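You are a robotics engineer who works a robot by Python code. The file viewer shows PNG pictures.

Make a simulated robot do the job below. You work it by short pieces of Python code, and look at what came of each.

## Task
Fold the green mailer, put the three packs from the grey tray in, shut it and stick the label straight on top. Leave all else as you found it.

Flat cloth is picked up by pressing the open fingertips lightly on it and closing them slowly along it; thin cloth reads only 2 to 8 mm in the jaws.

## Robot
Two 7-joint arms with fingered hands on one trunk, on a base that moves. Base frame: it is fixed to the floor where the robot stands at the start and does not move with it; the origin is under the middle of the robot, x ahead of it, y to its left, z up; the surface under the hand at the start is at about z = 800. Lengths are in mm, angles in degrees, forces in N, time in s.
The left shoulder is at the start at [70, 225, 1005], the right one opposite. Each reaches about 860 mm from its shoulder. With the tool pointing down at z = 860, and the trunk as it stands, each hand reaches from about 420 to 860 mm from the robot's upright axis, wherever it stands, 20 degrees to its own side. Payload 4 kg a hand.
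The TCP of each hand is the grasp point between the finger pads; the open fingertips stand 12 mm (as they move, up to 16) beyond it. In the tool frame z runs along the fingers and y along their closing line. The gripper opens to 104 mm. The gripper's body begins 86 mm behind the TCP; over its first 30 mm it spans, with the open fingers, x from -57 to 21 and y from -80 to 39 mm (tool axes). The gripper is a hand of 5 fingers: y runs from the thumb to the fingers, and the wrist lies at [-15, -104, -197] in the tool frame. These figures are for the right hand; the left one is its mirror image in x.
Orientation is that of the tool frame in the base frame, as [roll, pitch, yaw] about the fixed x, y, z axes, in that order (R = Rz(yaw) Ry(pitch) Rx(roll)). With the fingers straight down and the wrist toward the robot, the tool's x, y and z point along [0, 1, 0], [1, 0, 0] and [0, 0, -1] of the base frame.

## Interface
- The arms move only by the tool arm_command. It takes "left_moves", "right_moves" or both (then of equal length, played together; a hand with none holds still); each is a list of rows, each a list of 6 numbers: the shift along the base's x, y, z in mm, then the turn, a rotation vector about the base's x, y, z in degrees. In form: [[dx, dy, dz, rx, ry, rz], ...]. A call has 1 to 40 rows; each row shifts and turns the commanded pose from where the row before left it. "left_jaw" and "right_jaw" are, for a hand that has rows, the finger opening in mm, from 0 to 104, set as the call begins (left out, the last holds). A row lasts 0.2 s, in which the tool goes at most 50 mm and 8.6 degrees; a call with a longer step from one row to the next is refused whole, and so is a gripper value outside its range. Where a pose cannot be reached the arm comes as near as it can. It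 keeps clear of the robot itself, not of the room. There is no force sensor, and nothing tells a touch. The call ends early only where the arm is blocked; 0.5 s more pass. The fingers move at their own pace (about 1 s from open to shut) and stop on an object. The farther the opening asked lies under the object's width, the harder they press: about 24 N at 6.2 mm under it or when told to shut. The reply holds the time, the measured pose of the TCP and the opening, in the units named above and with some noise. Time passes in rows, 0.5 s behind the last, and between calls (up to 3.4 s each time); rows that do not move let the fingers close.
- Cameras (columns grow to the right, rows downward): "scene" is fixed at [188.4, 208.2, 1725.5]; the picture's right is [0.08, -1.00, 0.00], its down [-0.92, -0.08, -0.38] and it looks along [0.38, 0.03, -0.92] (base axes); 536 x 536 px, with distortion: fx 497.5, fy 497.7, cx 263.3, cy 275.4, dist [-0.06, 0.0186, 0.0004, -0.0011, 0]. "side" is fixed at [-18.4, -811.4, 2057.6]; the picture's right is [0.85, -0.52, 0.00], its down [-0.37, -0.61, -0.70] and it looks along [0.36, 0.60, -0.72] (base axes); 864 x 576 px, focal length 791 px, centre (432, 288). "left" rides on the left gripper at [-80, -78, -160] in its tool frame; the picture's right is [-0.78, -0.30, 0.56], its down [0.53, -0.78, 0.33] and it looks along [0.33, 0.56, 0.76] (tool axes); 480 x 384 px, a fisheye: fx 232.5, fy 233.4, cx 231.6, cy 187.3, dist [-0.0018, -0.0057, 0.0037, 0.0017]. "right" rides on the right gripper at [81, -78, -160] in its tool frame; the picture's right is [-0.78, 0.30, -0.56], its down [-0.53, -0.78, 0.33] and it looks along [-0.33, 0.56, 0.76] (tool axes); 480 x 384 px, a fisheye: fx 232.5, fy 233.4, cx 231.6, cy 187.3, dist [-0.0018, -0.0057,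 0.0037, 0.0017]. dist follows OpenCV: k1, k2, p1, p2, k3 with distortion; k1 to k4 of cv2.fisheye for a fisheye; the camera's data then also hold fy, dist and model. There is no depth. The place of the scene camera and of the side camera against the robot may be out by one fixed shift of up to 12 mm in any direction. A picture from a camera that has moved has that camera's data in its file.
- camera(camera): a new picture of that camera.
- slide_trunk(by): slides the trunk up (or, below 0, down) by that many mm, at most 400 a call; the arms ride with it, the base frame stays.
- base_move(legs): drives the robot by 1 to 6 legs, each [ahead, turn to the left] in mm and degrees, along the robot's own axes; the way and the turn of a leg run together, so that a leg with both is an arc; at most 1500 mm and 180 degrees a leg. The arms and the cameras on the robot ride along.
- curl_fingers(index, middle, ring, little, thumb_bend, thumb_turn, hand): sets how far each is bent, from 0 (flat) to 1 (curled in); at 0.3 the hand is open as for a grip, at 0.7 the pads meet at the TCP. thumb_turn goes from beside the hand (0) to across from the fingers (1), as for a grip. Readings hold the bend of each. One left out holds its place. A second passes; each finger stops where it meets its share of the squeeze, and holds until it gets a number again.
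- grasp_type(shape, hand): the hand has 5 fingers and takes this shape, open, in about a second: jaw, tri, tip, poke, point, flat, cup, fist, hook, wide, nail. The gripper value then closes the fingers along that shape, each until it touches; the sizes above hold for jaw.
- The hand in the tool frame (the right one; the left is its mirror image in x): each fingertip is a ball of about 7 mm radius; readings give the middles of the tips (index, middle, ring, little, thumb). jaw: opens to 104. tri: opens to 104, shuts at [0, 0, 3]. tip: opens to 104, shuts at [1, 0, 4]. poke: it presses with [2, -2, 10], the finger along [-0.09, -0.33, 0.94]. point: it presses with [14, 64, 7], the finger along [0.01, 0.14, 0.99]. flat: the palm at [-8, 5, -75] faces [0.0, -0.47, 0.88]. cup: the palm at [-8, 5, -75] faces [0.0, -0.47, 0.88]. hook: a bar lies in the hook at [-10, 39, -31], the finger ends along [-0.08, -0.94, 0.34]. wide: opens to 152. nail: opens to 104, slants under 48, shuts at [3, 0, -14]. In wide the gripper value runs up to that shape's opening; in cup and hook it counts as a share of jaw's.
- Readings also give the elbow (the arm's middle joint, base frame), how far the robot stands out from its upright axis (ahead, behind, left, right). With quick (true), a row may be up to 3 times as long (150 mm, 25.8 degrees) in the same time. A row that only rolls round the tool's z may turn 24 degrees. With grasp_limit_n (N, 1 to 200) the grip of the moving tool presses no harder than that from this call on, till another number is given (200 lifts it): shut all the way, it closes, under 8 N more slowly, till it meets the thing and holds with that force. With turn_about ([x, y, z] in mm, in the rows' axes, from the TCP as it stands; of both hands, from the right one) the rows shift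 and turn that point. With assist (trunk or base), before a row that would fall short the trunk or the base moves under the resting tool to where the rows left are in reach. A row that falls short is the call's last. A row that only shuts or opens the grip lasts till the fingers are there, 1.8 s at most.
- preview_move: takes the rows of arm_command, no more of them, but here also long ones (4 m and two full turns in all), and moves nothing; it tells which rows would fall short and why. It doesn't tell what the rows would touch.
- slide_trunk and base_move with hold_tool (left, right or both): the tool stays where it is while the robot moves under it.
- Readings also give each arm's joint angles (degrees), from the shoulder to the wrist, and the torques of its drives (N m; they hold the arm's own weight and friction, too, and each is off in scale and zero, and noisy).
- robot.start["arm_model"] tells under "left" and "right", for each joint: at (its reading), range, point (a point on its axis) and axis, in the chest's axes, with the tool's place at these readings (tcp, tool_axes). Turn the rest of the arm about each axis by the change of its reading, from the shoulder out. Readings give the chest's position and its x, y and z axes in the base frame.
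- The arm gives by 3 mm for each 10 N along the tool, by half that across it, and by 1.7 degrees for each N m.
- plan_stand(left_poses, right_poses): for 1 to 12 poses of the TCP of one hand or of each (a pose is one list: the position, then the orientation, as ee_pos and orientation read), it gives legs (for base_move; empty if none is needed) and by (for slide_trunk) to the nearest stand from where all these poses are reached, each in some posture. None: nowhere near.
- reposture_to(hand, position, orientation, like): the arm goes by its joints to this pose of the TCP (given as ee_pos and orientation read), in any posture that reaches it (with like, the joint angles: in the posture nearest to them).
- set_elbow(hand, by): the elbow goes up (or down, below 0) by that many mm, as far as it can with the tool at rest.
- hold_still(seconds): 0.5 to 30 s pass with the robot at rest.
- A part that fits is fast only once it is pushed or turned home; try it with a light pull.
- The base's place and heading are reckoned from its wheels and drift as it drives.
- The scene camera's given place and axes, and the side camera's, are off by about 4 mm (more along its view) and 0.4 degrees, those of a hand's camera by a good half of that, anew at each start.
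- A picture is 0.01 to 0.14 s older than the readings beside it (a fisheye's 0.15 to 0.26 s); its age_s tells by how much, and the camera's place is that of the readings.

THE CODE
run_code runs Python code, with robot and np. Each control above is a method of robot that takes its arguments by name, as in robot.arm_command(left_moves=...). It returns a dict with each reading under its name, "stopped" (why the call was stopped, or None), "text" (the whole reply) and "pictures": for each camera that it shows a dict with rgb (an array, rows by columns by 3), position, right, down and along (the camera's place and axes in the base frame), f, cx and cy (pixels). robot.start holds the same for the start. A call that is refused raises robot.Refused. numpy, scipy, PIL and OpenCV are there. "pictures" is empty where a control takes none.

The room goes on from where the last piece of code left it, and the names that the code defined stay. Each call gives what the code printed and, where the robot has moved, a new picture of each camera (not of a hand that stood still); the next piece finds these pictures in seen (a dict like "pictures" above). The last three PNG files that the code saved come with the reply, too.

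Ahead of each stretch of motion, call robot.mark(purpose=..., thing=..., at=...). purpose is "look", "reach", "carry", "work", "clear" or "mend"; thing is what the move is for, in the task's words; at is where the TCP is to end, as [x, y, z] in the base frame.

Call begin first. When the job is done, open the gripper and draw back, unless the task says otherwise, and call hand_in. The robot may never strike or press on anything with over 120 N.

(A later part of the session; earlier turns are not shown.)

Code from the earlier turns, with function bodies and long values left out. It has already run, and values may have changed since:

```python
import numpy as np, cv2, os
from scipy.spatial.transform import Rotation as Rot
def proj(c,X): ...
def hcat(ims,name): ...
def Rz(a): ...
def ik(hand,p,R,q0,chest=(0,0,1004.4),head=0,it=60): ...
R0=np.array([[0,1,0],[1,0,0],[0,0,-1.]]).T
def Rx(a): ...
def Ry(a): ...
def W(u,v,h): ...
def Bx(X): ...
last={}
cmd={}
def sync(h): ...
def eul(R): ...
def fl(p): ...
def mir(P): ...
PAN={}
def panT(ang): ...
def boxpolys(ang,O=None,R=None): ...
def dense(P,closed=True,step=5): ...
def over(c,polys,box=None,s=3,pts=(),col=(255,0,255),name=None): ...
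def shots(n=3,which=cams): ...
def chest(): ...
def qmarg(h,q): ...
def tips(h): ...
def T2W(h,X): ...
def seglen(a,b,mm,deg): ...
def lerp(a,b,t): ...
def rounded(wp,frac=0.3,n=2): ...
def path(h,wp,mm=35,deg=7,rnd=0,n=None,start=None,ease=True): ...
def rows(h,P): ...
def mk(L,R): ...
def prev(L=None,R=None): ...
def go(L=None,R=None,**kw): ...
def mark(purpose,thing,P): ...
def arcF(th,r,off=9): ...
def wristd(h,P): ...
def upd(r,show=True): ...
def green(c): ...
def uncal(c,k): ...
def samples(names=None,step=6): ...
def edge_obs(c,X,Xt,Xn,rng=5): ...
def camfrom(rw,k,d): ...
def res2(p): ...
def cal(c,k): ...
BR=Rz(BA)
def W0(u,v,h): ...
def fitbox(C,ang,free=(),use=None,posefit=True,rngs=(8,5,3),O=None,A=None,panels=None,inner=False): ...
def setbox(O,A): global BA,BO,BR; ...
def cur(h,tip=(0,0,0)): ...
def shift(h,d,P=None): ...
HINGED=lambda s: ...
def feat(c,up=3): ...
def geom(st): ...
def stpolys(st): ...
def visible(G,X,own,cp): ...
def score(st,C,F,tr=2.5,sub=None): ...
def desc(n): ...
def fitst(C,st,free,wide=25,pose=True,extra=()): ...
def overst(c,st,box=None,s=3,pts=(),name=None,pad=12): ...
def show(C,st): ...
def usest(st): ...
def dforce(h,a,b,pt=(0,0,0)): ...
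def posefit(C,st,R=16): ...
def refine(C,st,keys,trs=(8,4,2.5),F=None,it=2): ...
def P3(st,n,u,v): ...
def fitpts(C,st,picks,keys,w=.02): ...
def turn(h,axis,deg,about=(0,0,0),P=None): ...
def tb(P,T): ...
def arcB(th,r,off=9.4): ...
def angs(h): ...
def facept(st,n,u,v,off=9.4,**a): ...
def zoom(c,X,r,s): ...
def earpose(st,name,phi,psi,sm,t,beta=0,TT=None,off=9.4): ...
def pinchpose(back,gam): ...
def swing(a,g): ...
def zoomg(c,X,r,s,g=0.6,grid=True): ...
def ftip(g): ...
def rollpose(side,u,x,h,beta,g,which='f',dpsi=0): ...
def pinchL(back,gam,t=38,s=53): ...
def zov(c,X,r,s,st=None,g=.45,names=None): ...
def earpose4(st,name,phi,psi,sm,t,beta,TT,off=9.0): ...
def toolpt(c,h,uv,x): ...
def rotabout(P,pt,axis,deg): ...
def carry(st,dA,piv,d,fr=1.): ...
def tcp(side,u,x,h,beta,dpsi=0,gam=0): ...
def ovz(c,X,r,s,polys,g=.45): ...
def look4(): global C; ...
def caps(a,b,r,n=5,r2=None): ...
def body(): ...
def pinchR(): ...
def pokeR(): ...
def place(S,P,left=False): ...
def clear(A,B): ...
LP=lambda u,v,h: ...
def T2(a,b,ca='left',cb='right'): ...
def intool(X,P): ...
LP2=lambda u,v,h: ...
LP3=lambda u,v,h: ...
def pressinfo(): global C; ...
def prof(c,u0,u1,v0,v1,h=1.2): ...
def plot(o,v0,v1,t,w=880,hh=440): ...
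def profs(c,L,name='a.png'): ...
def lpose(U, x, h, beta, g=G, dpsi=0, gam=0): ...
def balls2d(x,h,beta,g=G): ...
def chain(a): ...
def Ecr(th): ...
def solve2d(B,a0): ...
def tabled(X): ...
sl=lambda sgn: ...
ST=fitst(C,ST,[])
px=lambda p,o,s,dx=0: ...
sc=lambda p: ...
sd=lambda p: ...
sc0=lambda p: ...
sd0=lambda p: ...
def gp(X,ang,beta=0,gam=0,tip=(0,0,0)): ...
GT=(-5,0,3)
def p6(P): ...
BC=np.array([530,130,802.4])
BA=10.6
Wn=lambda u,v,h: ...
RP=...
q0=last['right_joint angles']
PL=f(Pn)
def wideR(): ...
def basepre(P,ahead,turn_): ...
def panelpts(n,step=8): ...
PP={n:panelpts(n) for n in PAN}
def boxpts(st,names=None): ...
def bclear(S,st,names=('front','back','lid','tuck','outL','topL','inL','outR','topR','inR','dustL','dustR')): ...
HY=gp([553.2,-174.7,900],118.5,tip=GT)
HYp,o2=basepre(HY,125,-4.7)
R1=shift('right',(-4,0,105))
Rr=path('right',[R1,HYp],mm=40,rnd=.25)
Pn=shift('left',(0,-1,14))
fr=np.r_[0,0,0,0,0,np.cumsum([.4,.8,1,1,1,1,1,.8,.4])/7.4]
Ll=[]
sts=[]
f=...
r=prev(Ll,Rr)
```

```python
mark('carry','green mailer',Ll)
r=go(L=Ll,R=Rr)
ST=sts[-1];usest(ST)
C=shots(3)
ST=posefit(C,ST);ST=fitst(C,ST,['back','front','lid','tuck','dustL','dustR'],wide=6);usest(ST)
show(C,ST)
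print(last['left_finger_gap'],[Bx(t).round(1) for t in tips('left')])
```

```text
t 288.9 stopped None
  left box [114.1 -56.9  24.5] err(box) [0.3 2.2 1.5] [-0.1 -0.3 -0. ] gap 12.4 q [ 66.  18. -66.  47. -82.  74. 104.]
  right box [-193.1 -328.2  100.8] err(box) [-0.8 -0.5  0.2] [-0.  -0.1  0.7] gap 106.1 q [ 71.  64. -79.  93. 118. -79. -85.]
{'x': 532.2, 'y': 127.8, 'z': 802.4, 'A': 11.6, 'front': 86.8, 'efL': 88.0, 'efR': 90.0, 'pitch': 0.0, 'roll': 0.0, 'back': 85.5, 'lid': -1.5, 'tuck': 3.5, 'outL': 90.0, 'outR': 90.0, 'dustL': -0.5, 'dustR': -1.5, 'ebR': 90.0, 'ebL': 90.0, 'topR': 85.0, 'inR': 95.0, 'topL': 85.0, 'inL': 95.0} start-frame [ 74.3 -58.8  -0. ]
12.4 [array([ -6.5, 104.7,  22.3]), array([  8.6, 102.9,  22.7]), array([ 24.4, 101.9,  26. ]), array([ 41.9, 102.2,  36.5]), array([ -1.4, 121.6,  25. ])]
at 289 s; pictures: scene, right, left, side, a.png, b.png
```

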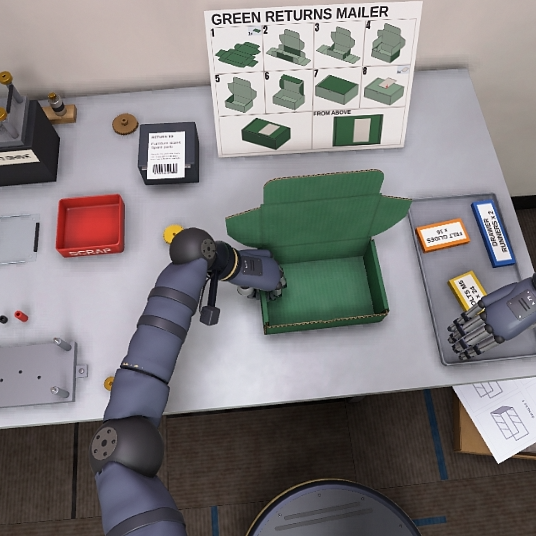

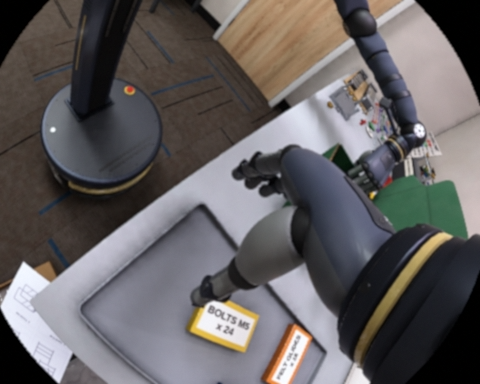

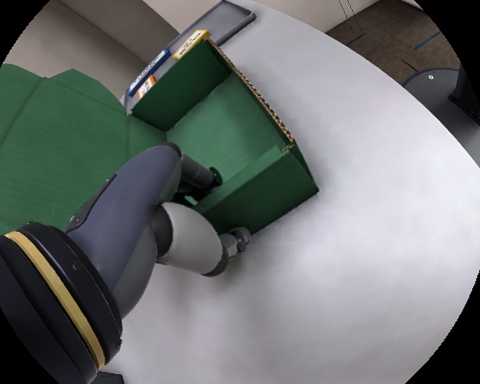

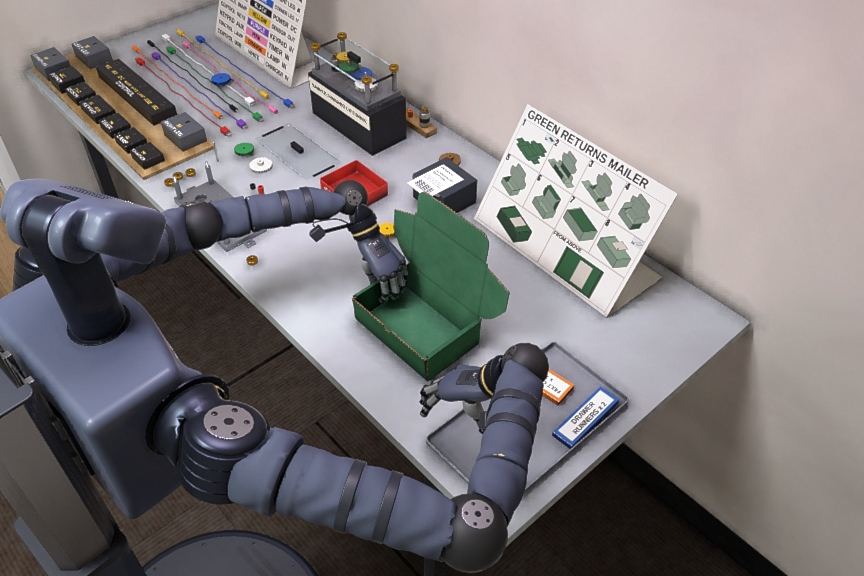

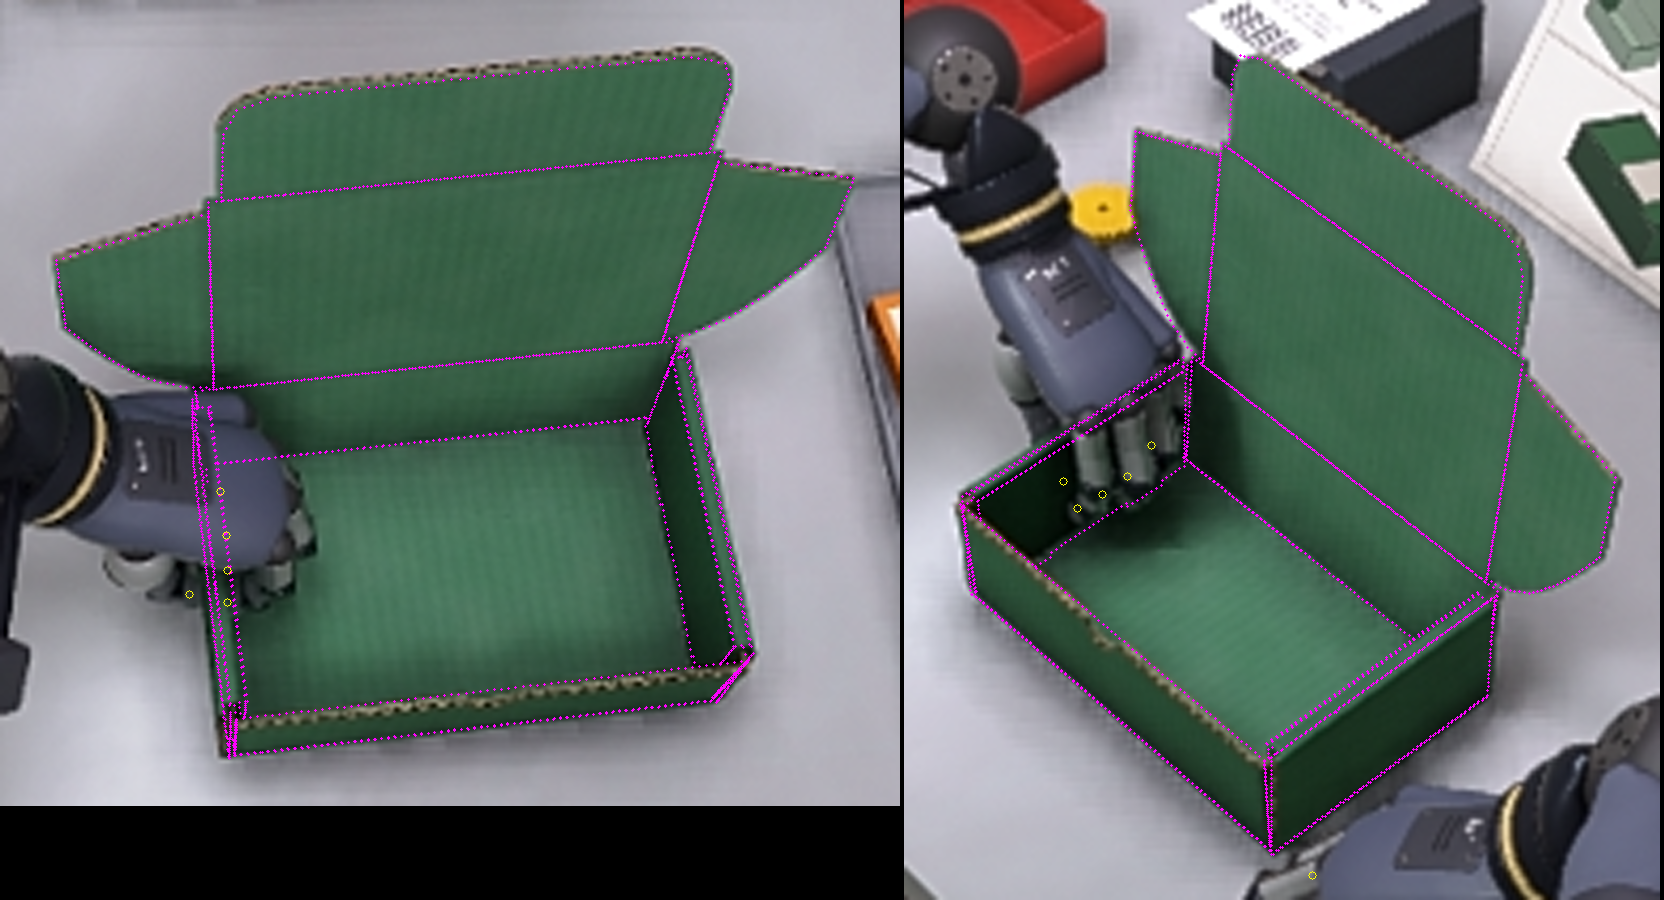

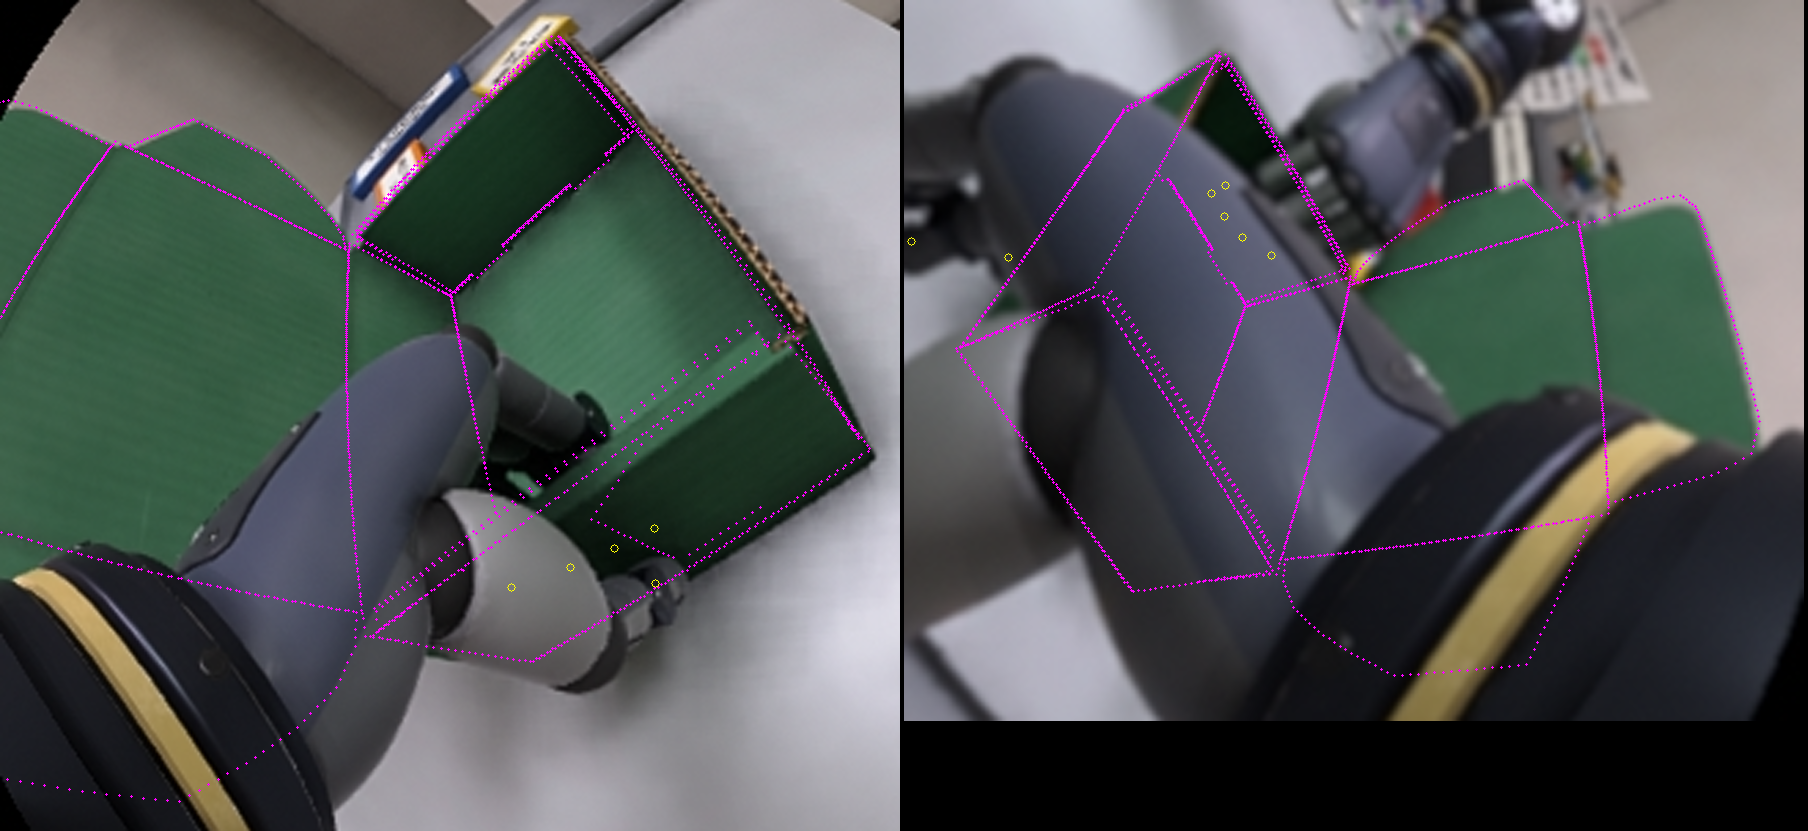

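```python
L=[shift('left',(0,0,2))]
mark('clear','green mailer: left wall',L)
r=go(L=L+L,left_jaw=32)
C=shots(4)
ST=fitst(C,ST,[]);usest(ST)
print(last['left_finger_gap'],[Bx(t).round(1) for t in tips('left')])
hcat([ovz(C['scene'],W(-20,100,30),35,10,[(sl(-1),(255,0,255))]),ovz(C['side'],W(-10,100,30),35,10,[(sl(-1),(255,0,255)),(sl(1),(255,0,255))])],'p1.png')
```

```text
t 289.8 stopped None
  left box [ -2.9 113.8  26.7] err(box) [-2.1  0.8  1.7] [ 0.1 -0.3 -0. ] gap 25.9 q [ 66.  18. -66.  48. -82.  74. 105.]
  right box [-148.1 -267.8  100.7] err(box) [-0.3 -0.9  0.1] [ 0.  -0.1  0.7] gap 106.1 q [ 71.  64. -79.  93. 118. -79. -85.]
{'x': 531.2, 'y': 127.1, 'z': 802.4, 'A': 12.0, 'front': 86.8, 'efL': 88.0, 'efR': 90.0, 'pitch': 0.0, 'roll': 0.0, 'back': 85.5, 'lid': -1.5, 'tuck': 3.5, 'outL': 90.0, 'outR': 90.0, 'dustL': -0.5, 'dustR': -1.5, 'ebR': 90.0, 'ebL': 90.0, 'topR': 85.0, 'inR': 95.0, 'topL': 85.0, 'inL': 95.0} start-frame [ 73.1 -59.3  -0. ]
25.9 [array([-6.1, 96.3, 23.7]), array([ 8.5, 95.7, 23.3]), array([25.6, 94.8, 27.5]), array([41.3, 94.5, 39.3]), array([  0.1, 129.1,  25.7])]
origin 234 269 scale 10
origin 345 263 scale 10
at 290 s; pictures: scene, left, side, p1.png
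```

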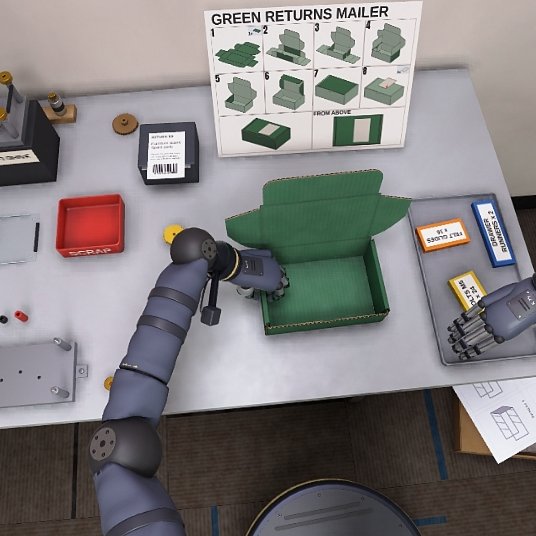

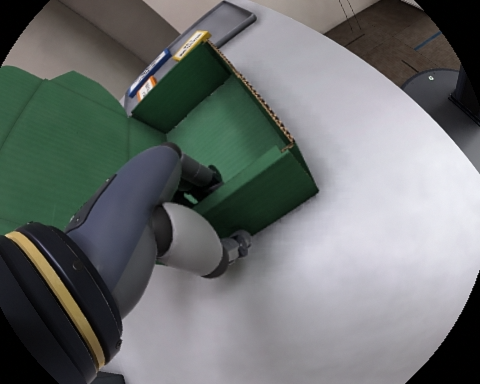

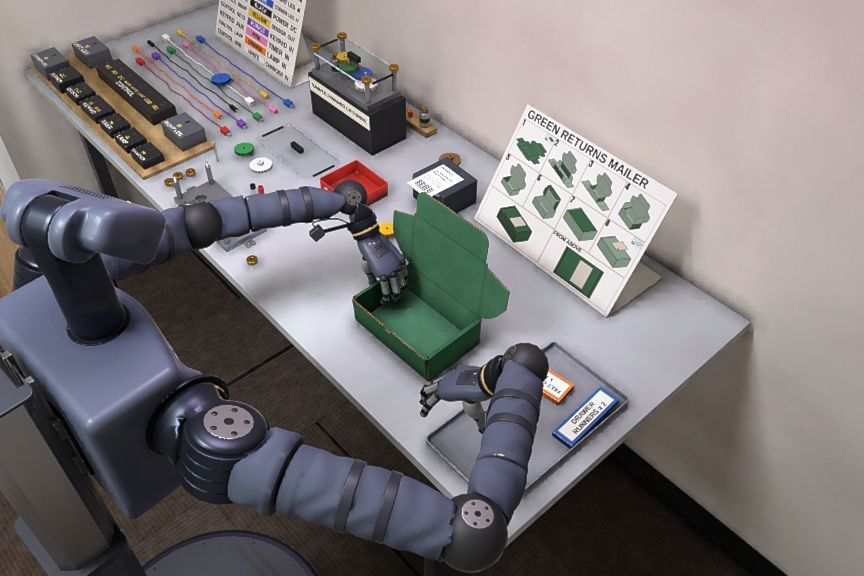

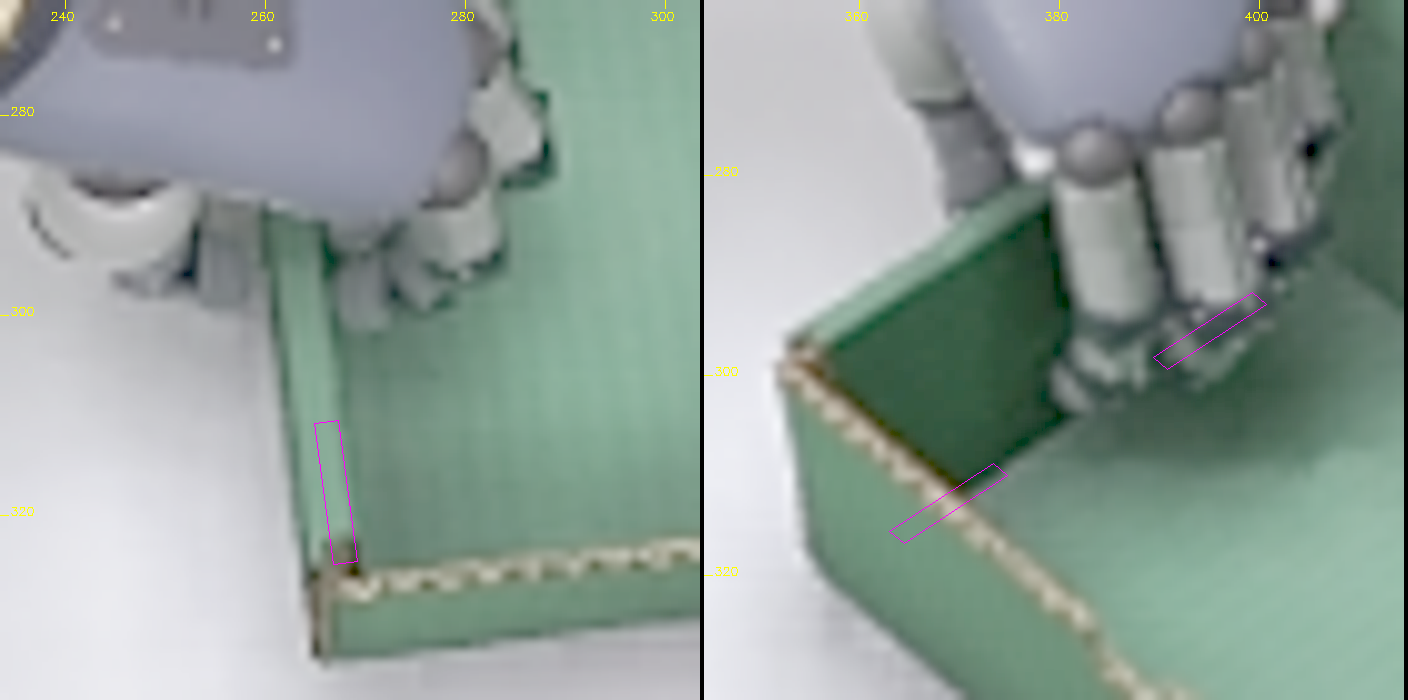

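```python
def flatR(h,alpha,pitch=0,roll=0):
    s=1 if h=='right' else -1
    f=np.array([1.,0,0]);n=np.array([0,s*1.,0]);x=np.array([0,0,s*1.])
    M=np.c_[x,.883*f-.469*n,.469*f+.883*n]
    return BR@Ry(pitch)@Rz(s*alpha)@Rx(s*roll)@M
def fpose(h,uvh,alpha,pitch=0,roll=0,tip=(-8,104,-22)):
    t=np.array(tip,float)*(np.array([1,1,1]) if h=='right' else np.array([-1,1,1]));R=flatR(h,alpha,pitch,roll)
    U,_,Vt=np.linalg.svd(R);R=U@Vt
    return (W(*uvh)-R@t,R)
new=(47,17,10.6)
for h,s in(('left',1),('right',-1)):
  for pitch in (0,15,30):
    out=[]
    for uvh,al in [((105,165,155),30),((45,110,155),25),((-15,110,115),25)]:
        P=fpose(h,(uvh[0],s*uvh[1],uvh[2]),al,pitch)
        for q0 in (last[h+'_joint angles'],):
            q,e,a,pts=ik(h,P[0],P[1],q0,(new[0]-4,new[1],1183),new[2],100);out.append(f"{e:.0f}/{a:.0f}/{qmarg(h,q)} {q.round()}")
    print(h,pitch,' | '.join(out))
PW=fpose('left',(85,205,160),30,15)
PWp,_=basepre(PW,125,-4.7)
L1=shift('left',(-3,0,85))
Ll=path('left',[L1,PWp],mm=35,deg=7.5,rnd=.3);print(len(Ll))
print([bclear(place(pinchR(),P,True),ST) for P in Ll])
print([Bx(P[0]).round() for P in Ll])
r=prev(Ll)
```

```text
left 0 0/0/(39, 4) [ 36.  68. -67. 105.  26.  27. 124.] | 0/0/(23, 4) [  4.  58. -37. 121.  24.   7. 112.] | 0/0/(21, 4) [-14.  55. -29. 123.  15.  12. 110.]
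left 15 0/0/(34, 4) [  72.   73. -103.  110.   37.   21.  135.] | 0/0/(16, 4) [ 12.  64. -40. 128.  45.  -6. 111.] | 0/0/(12, 4) [-10.  62. -29. 132.  34.  -2. 111.]
left 30 0/0/(11, 3) [ 108.   68. -136.  111.   35.   20.  159.] | 0/0/(14, 4) [ 37.  71. -57. 130.  58. -15. 122.] | 0/0/(8, 4) [  1.  67. -31. 136.  50. -16. 117.]
right 0 0/0/(40, 4) [  5.  32.  -8. 104. 110. -43.  17.] | 0/0/(24, 4) [ -0.  44. -27. 120. 106. -13.  23.] | 0/0/(21, 4) [-19.  34. -15. 123. 109. -23.   7.]
right 15 0/0/(35, 4) [ 14.  50. -24. 109. 111. -32.  42.] | 0/0/(18, 4) [ 60.  66. -94. 126. 122.  14.  44.] | 0/0/(13, 4) [ 26.  68. -69. 131. 116.  13.  35.]
right 30 0/0/(34, 4) [ 36.  62. -46. 110. 116. -28.  63.] | 0/0/(16, 4) [  99.   62. -128.  128.  137.   13.   57.] | 0/0/(9, 4) [  81.   68. -119.  135.  138.   17.   42.]
20
[(-6, 'inL'), (-9, 'inL'), (10, 'outL'), (22, 'outL'), (32, 'outL'), (40, 'dustL'), (45, 'dustL'), (53, 'dustL'), (65, 'dustL'), (73, 'outL'), (80, 'outL'), (87, 'outL'), (94, 'outL'), (102, 'outL'), (110, 'outL'), (119, 'outL'), (128, 'outL'), (137, 'outL'), (147, 'outL'), (153, 'outL')]
[array([  1., 113.,  42.]), array([ -2., 115.,  74.]), array([-12., 121.,  95.]), array([-21., 127., 106.]), array([-29., 133., 115.]), array([-38., 140., 124.]), array([-47., 146., 130.]), array([-56., 152., 137.]), array([-65., 158., 143.]), array([-73., 165., 149.]), array([-82., 171., 154.]), array([-91., 177., 159.]), array([-100.,  183.,  164.]), array([-108.,  189.,  168.]), array([-117.,  196.,  173.]), array([-126.,  202.,  178.]), array([-135.,  208.,  183.]), array([-143.,  214.,  188.]), array([-152.,  220.,  192.]), array([-156.,  224.,  195.])]
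PREVIEW: every row is in reach
left fingertips at the last pose, as now bent (base frame): [[350.0, 314.0, 999.0], [347.0, 313.0, 985.0], [342.0, 315.0, 968.0], [335.0, 325.0, 953.0], [316.0, 307.0, 1003.0]]
at 290 s; pictures: scene, side
```

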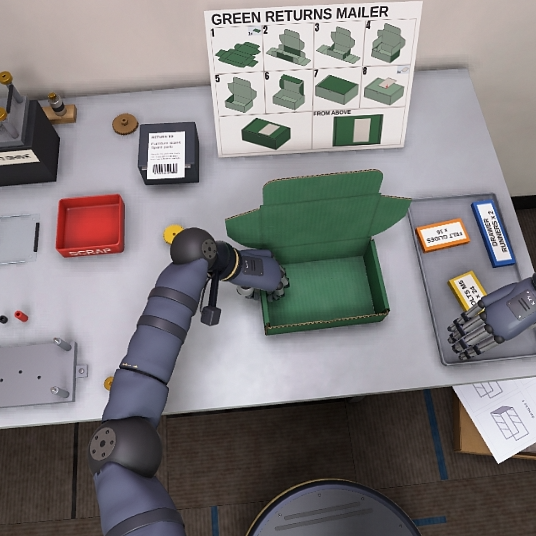

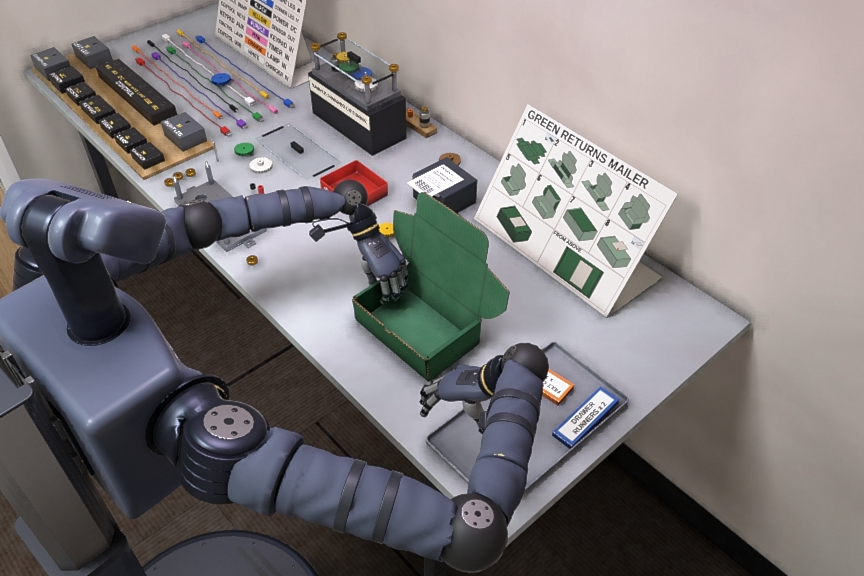

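```python
PW=fpose('left',(85,210,160),30,8)
PWp,o2=basepre(PW,100,-4.7)
for k in ('gb','go','gy','pb','pb_h','po_h'):
    q,e,a,_=ik('right',RP[k][0],RP[k][1],last['right_joint angles'],(o2[0]-4,o2[1],1183),10.6,80);print(k,round(e),qmarg('right',q),q.round())
L1=shift('left',(-3,0,90))
Ll=path('left',[L1,PWp],mm=35,deg=8,rnd=.25);print(len(Ll),[Bx(P[0]).round() for P in Ll[:5]])
r=prev(Ll)
if 'short' not in r['text']:
    mark('clear','green mailer: left wall',Ll)
    r=go(L=Ll,left_jaw=44)
    print(last['left_elbow'])
```

```text
gb 0 (12, 4) [  70.   29.  -64.   14.  105.  -91. -113.]
go 0 (55, 4) [ 64.  49. -82.  89.  47. -49.  45.]
gy 0 (38, 6) [ 58.  55. -72.  80. 111. -77. -92.]
pb 0 (30, 6) [ 62.  15. -86.  98.  27. -85.  83.]
pb_h 0 (29, 6) [ 81.  16. -93. 103.  43. -86.  90.]
po_h 0 (42, 2) [ 74.  19. -80.  84.  93. -60. -31.]
19 [array([  1., 113.,  42.]), array([ -0., 114.,  76.]), array([ -9., 121., 102.]), array([-18., 128., 112.]), array([-26., 135., 121.])]
PREVIEW: every row is in reach
left fingertips at the last pose, as now bent (base frame): [[369.0, 326.0, 989.0], [367.0, 325.0, 974.0], [364.0, 327.0, 957.0], [359.0, 338.0, 942.0], [334.0, 319.0, 989.0]]
t 294.6 stopped None
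  left box [-136.5  229.7  185.2] err(box) [-1.  -1.1  2.7] [ 0.5  0.2 -0.2] gap 42.1 q [ 19.  71. -42. 105.  -4.  27. 162.]
  right box [-148.6 -265.9  100.9] err(box) [-0.1 -0.7  0.3] [ 0.  -0.1  0.7] gap 106.1 q [ 71.  63. -79.  93. 118. -79. -85.]
[-97.5, 537.5, 1077.4]
at 295 s; pictures: scene, left, side
```

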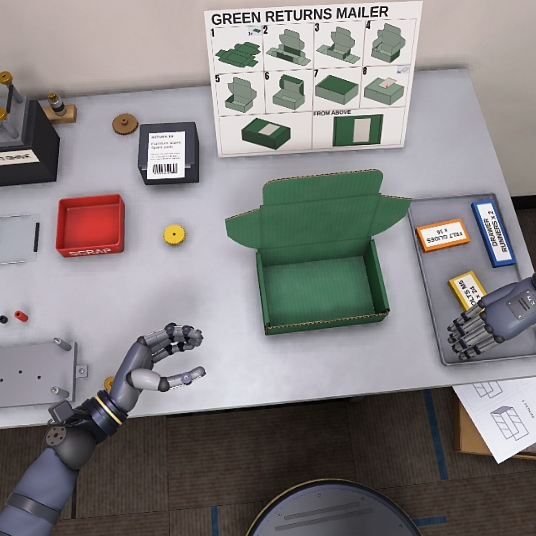

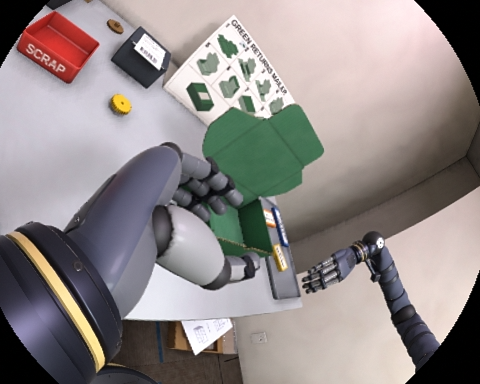

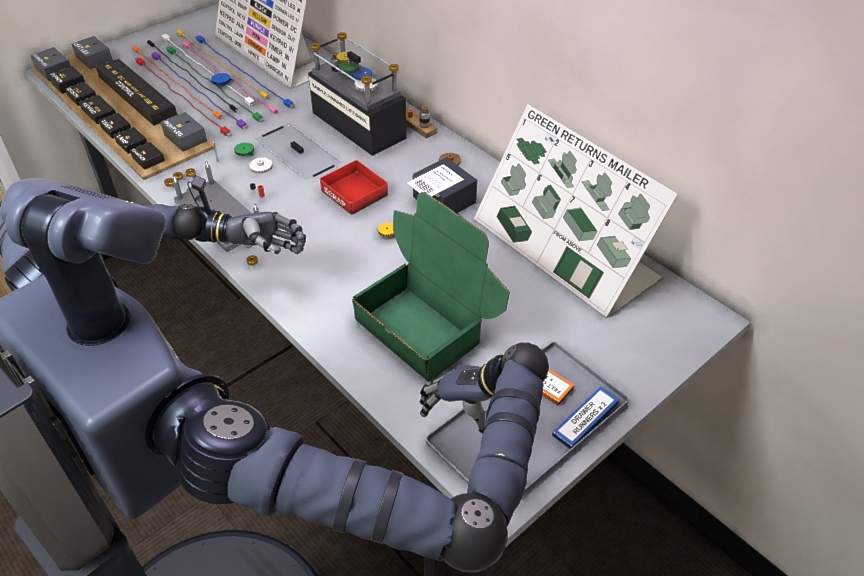

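```python
C=shots(4)
ST=fitst(C,ST,['back','front','lid','tuck','dustL','dustR','outL','outR'],wide=6);usest(ST)
hcat([zoomg(C['scene'],W(0,0,50),85,5,.7),zoomg(C['side'],W(0,0,50),80,5,.7)],'p1.png')
Cb=C
robot.mark(purpose='reach',thing='packs on the grey tray',at=fl(HY[0]))
r=robot.base_move(legs=[[112,-5.5]]);upd(r);print(r['text'][:300]);print(last['robot x, y, heading'],last['chest position'])
```

```text
{'x': 532.4, 'y': 128.1, 'z': 802.4, 'A': 11.9, 'front': 86.8, 'efL': 88.0, 'efR': 90.0, 'pitch': 0.0, 'roll': 0.0, 'back': 85.5, 'lid': -1.5, 'tuck': 4.0, 'outL': 90.0, 'outR': 89.0, 'dustL': 1.0, 'dustR': -2.0, 'ebR': 90.0, 'ebL': 90.0, 'topR': 85.0, 'inR': 95.0, 'topL': 85.0, 'inL': 95.0} start-frame [ 74.5 -58.7  -0. ]
origin 235 198 scale 5
origin 335 234 scale 5
t 296.4 stopped None
  left box [ -9.9 181.6 185.2] err(box) [127.5 -48.1   2.7] [ 0.5  0.  -5.9] gap 42.1 q [ 20.  71. -42. 105.  -4.  27. 162.]
  right box [ -67.8 -311.5  101. ] err(box) [ 81.7 -45.2   0.4] [ 0.1 -0.1 -5. ] gap 106.1 q [ 71.  63. -79.  93. 118. -79. -85.]
time_s: 296.4
left_ee_pos: [485.2, 303.7, 987.6]
left_orientation: [-91.6, 82.0, -172.7]
left_finger_gap: 42.1
left_shape: jaw
left_bend: [0.53, 0.53, 0.53, 0.53, 0.54, 1.0]
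left_fingertips: [[-6.0, 29.0, 3.6], [10.3, 29.2, 4.6], [28.1, 30.5, -0.2], [42.4, 31.4, -12.1], [-0.7, -29.7, 3.2]]
left_join
[31.1, 11.2, 9.8] [29.8, 13.6, 1184.0]
at 296 s; pictures: scene, right, left, side, p1.png
```

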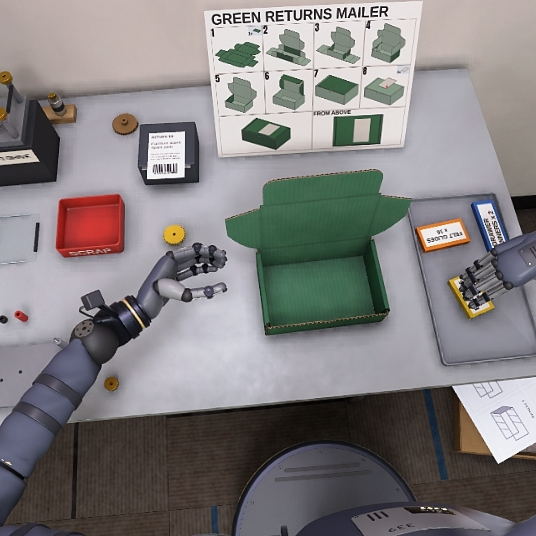

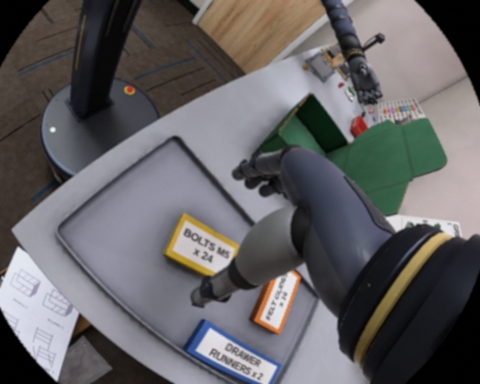

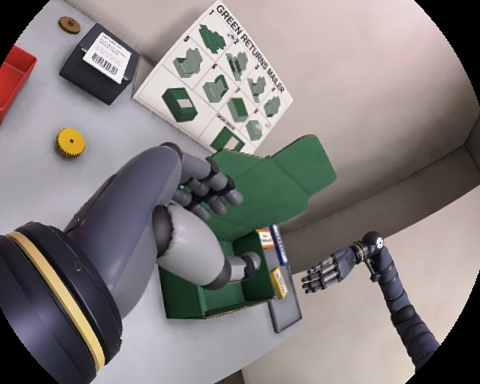

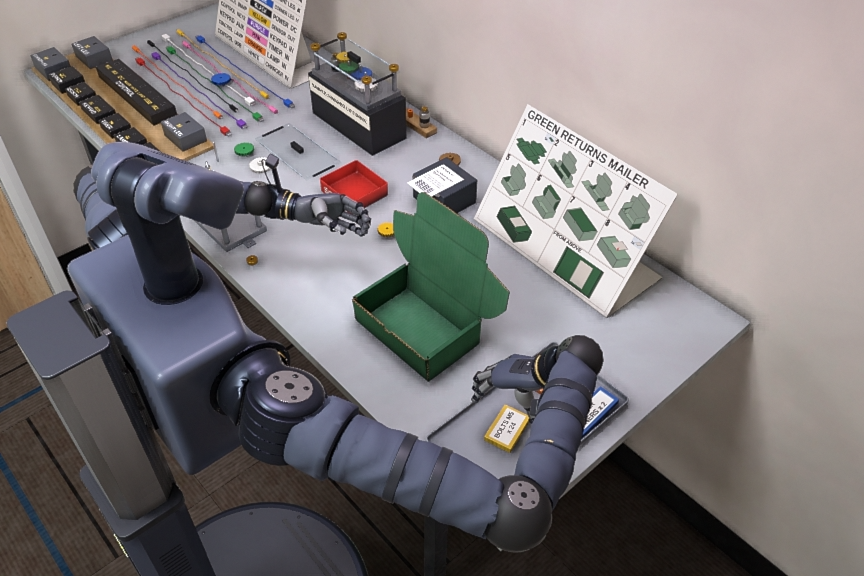

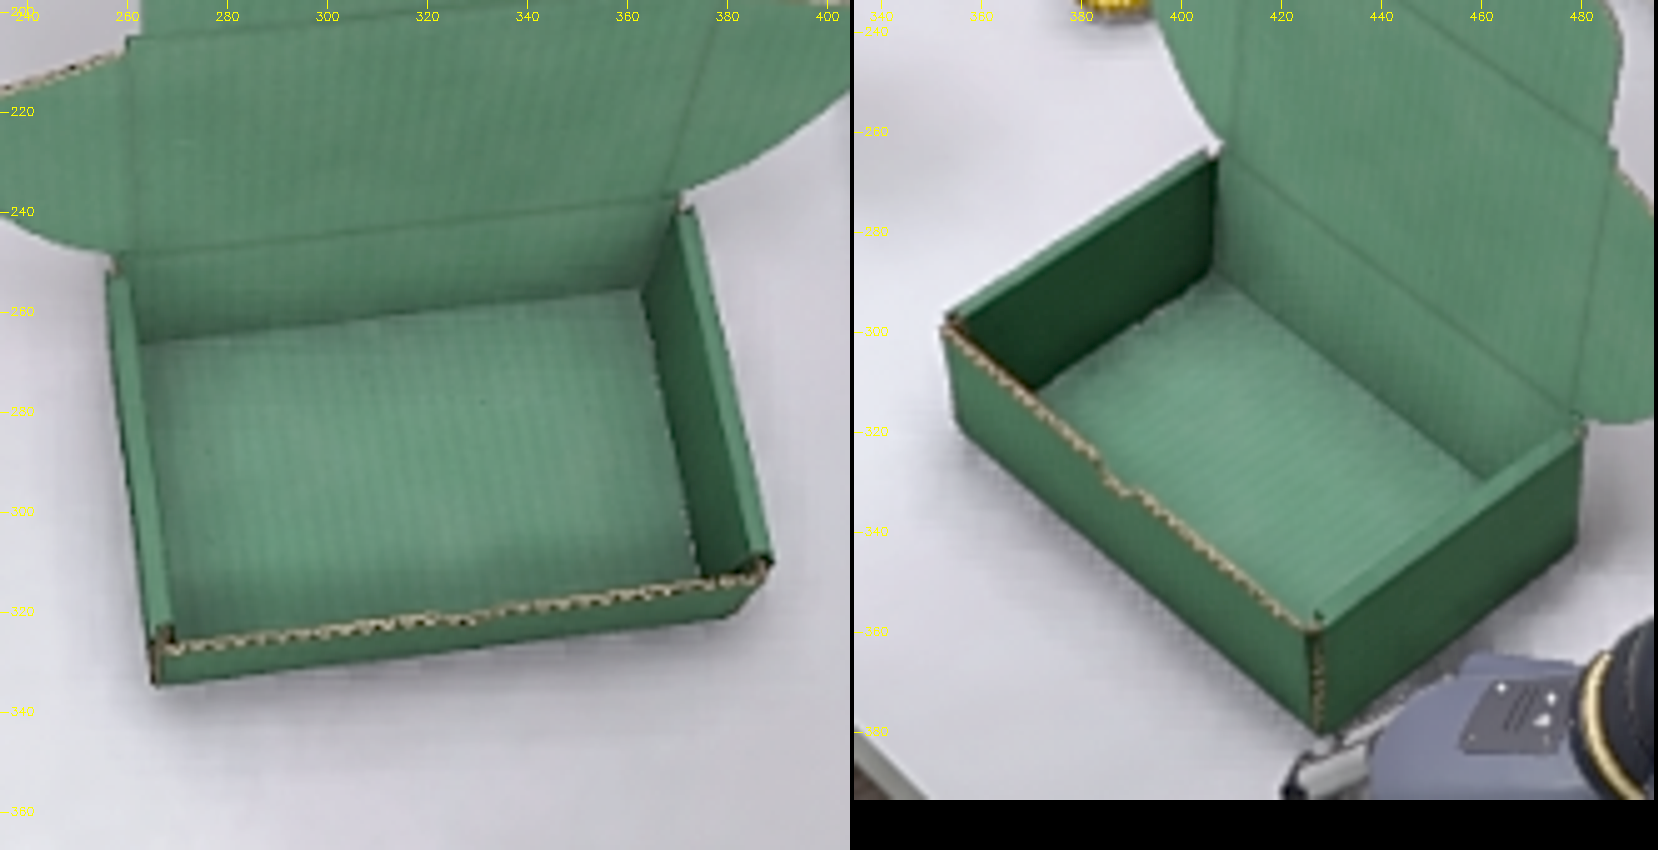

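```python
sync('left');sync('right')
PACK={'yellow':(np.array([553.2,-174.7,817.3]),28.5,85,53.5),'orange':(np.array([679.3,-123.8,817.4]),108.2,100.5,54),'blue':(np.array([695.6,-231.3,818.3]),14.1,148.7,44.5)}
def rect(c,a,L,Wd,dz=0): return [c+Rz(a)@np.array([i*L/2,j*Wd/2,dz]) for i,j in((1,1),(1,-1),(-1,-1),(-1,1))]
def pkpoly(): return [(rect(*p),(255,0,255)) for p in PACK.values()]+[(rect(p[0],p[1],p[2]-12,p[3]-13),(255,0,0)) for p in PACK.values()]
C=shots(3)
hcat([ovz(C['right'],[620,-190,817],95,5,pkpoly(),.8),overst(C['left'],ST,None,None,[])],'p1.png')
tp=list(tips('left'))+list(tips('right'))
def dots(c,X,r,s,pts,g=.7):
    a=zoomg(c,X,r,s,g);x,y=np.ravel(proj(c,np.array(X)))[:2];x0,y0=int(x-r),int(y-r)
    for q in (proj(c,np.array(pts))-np.array([x0,y0])+.5)*s: cv2.circle(a,(int(q[0]),int(q[1])),4,(255,255,0),1)
    return a
hcat([dots(C['scene'],tp[0],30,8,tp),dots(C['side'],tp[0],30,8,tp),dots(C['scene'],tp[5],30,8,tp),dots(C['side'],tp[5],30,8,tp)],'p2.png')
```

```text
origin 132 205 scale 5
origin 190 224 scale 8
origin 334 188 scale 8
origin 443 274 scale 8
origin 444 369 scale 8
at 296 s; pictures: p1.png, p2.png
```

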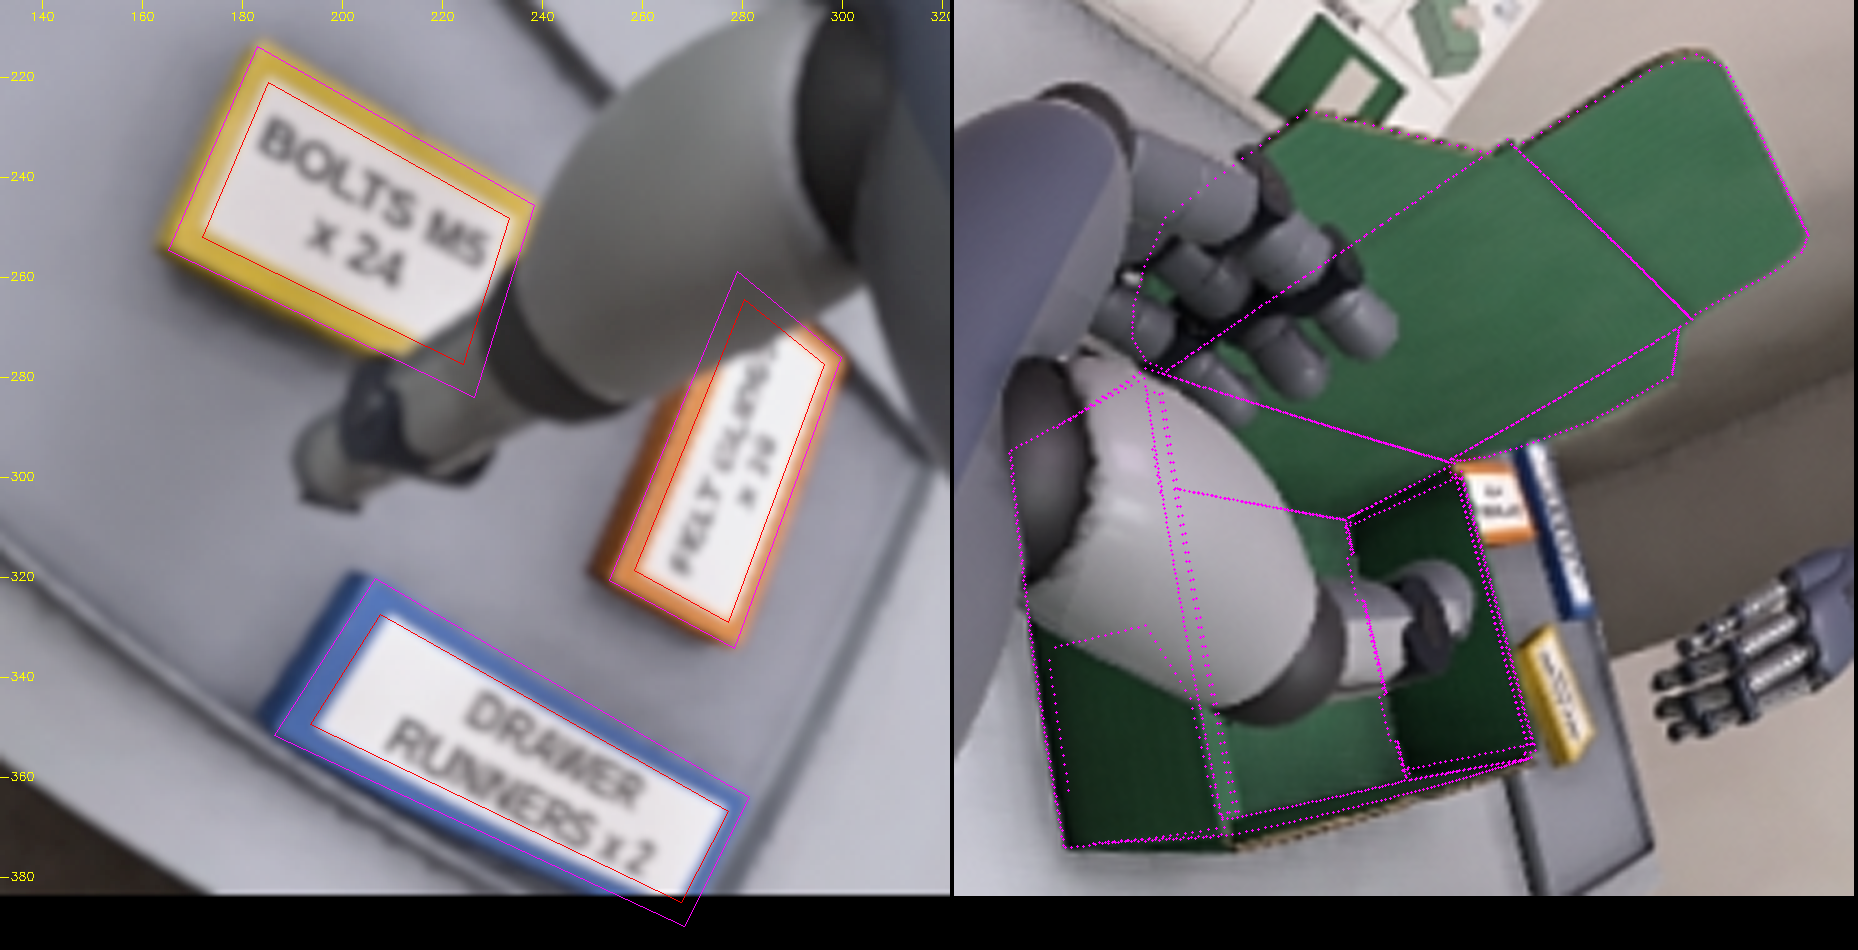

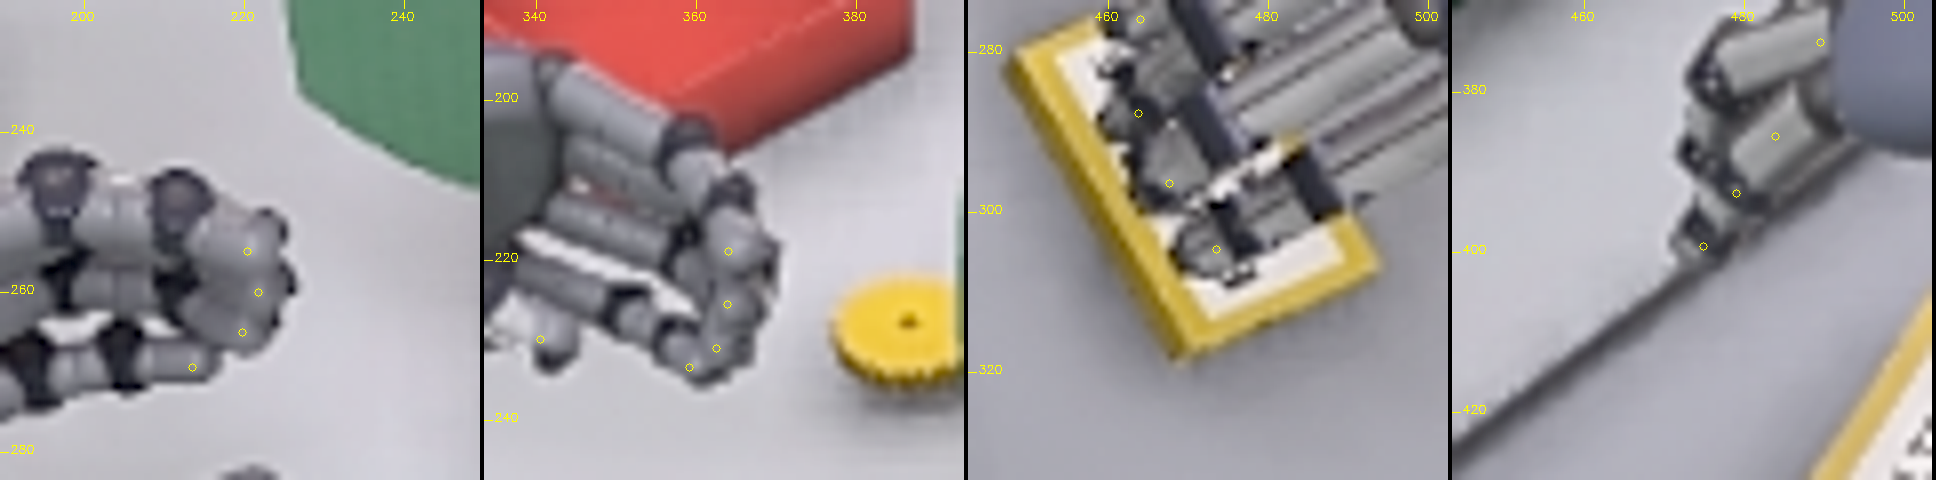

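```python
def pkgrasp(name,ang,z=815.5,dy=0,dx=-10):
    c=PACK[name][0];return gp([c[0],c[1],z],ang,tip=(dx,dy,0))
Gy=pkgrasp('yellow',118.5)
Rr=path('right',[pkgrasp('yellow',118.5,860),Gy],mm=22,rnd=.3);print(len(Rr))
r=prev(None,Rr)
mark('reach','yellow pack',Rr)
r=go(R=Rr,right_jaw=76)
print(tips('right').round(1),last['right_fingertips'])
C=shots(2,['right'])
hcat([ovz(C['right'],PACK['yellow'][0],95,4,pkpoly()[:1],.8)],'p1.png')
```

```text
6
PREVIEW: every row is in reach
right fingertips at the last pose, as now bent (base frame): [[511.0, -130.0, 813.0], [526.0, -121.0, 812.0], [541.0, -114.0, 815.0], [555.0, -108.0, 834.0], [573.0, -232.0, 814.0]]
t 298.1 stopped None
  left box [ -9.7 181.8 185.2] err(box) [0.1 0.2 0. ] [0. 0. 0.] gap 42.1 q [ 20.  71. -42. 105.  -4.  27. 162.]
  right box [ -51.  -302.2   12.5] err(box) [ 0.9  1.2 -0.6] [ 0.2 -0.1  0.1] gap 74.7 q [ 62.  56. -80.  83. 115. -74. -93.]
[[ 518.7 -140.9  811.1]
 [ 533.9 -133.9  810.7]
 [ 546.8 -126.3  814.7]
 [ 560.9 -118.7  828.5]
 [ 565.8 -217.9  811.5]] [[5.3, 45.2, 3.9], [-11.4, 44.1, 4.4], [-26.4, 44.6, 0.4], [-42.5, 44.6, -13.3], [0.8, -44.9, 3.2]]
origin 138 137 scale 4
at 298 s; pictures: scene, right, side, p1.png
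```

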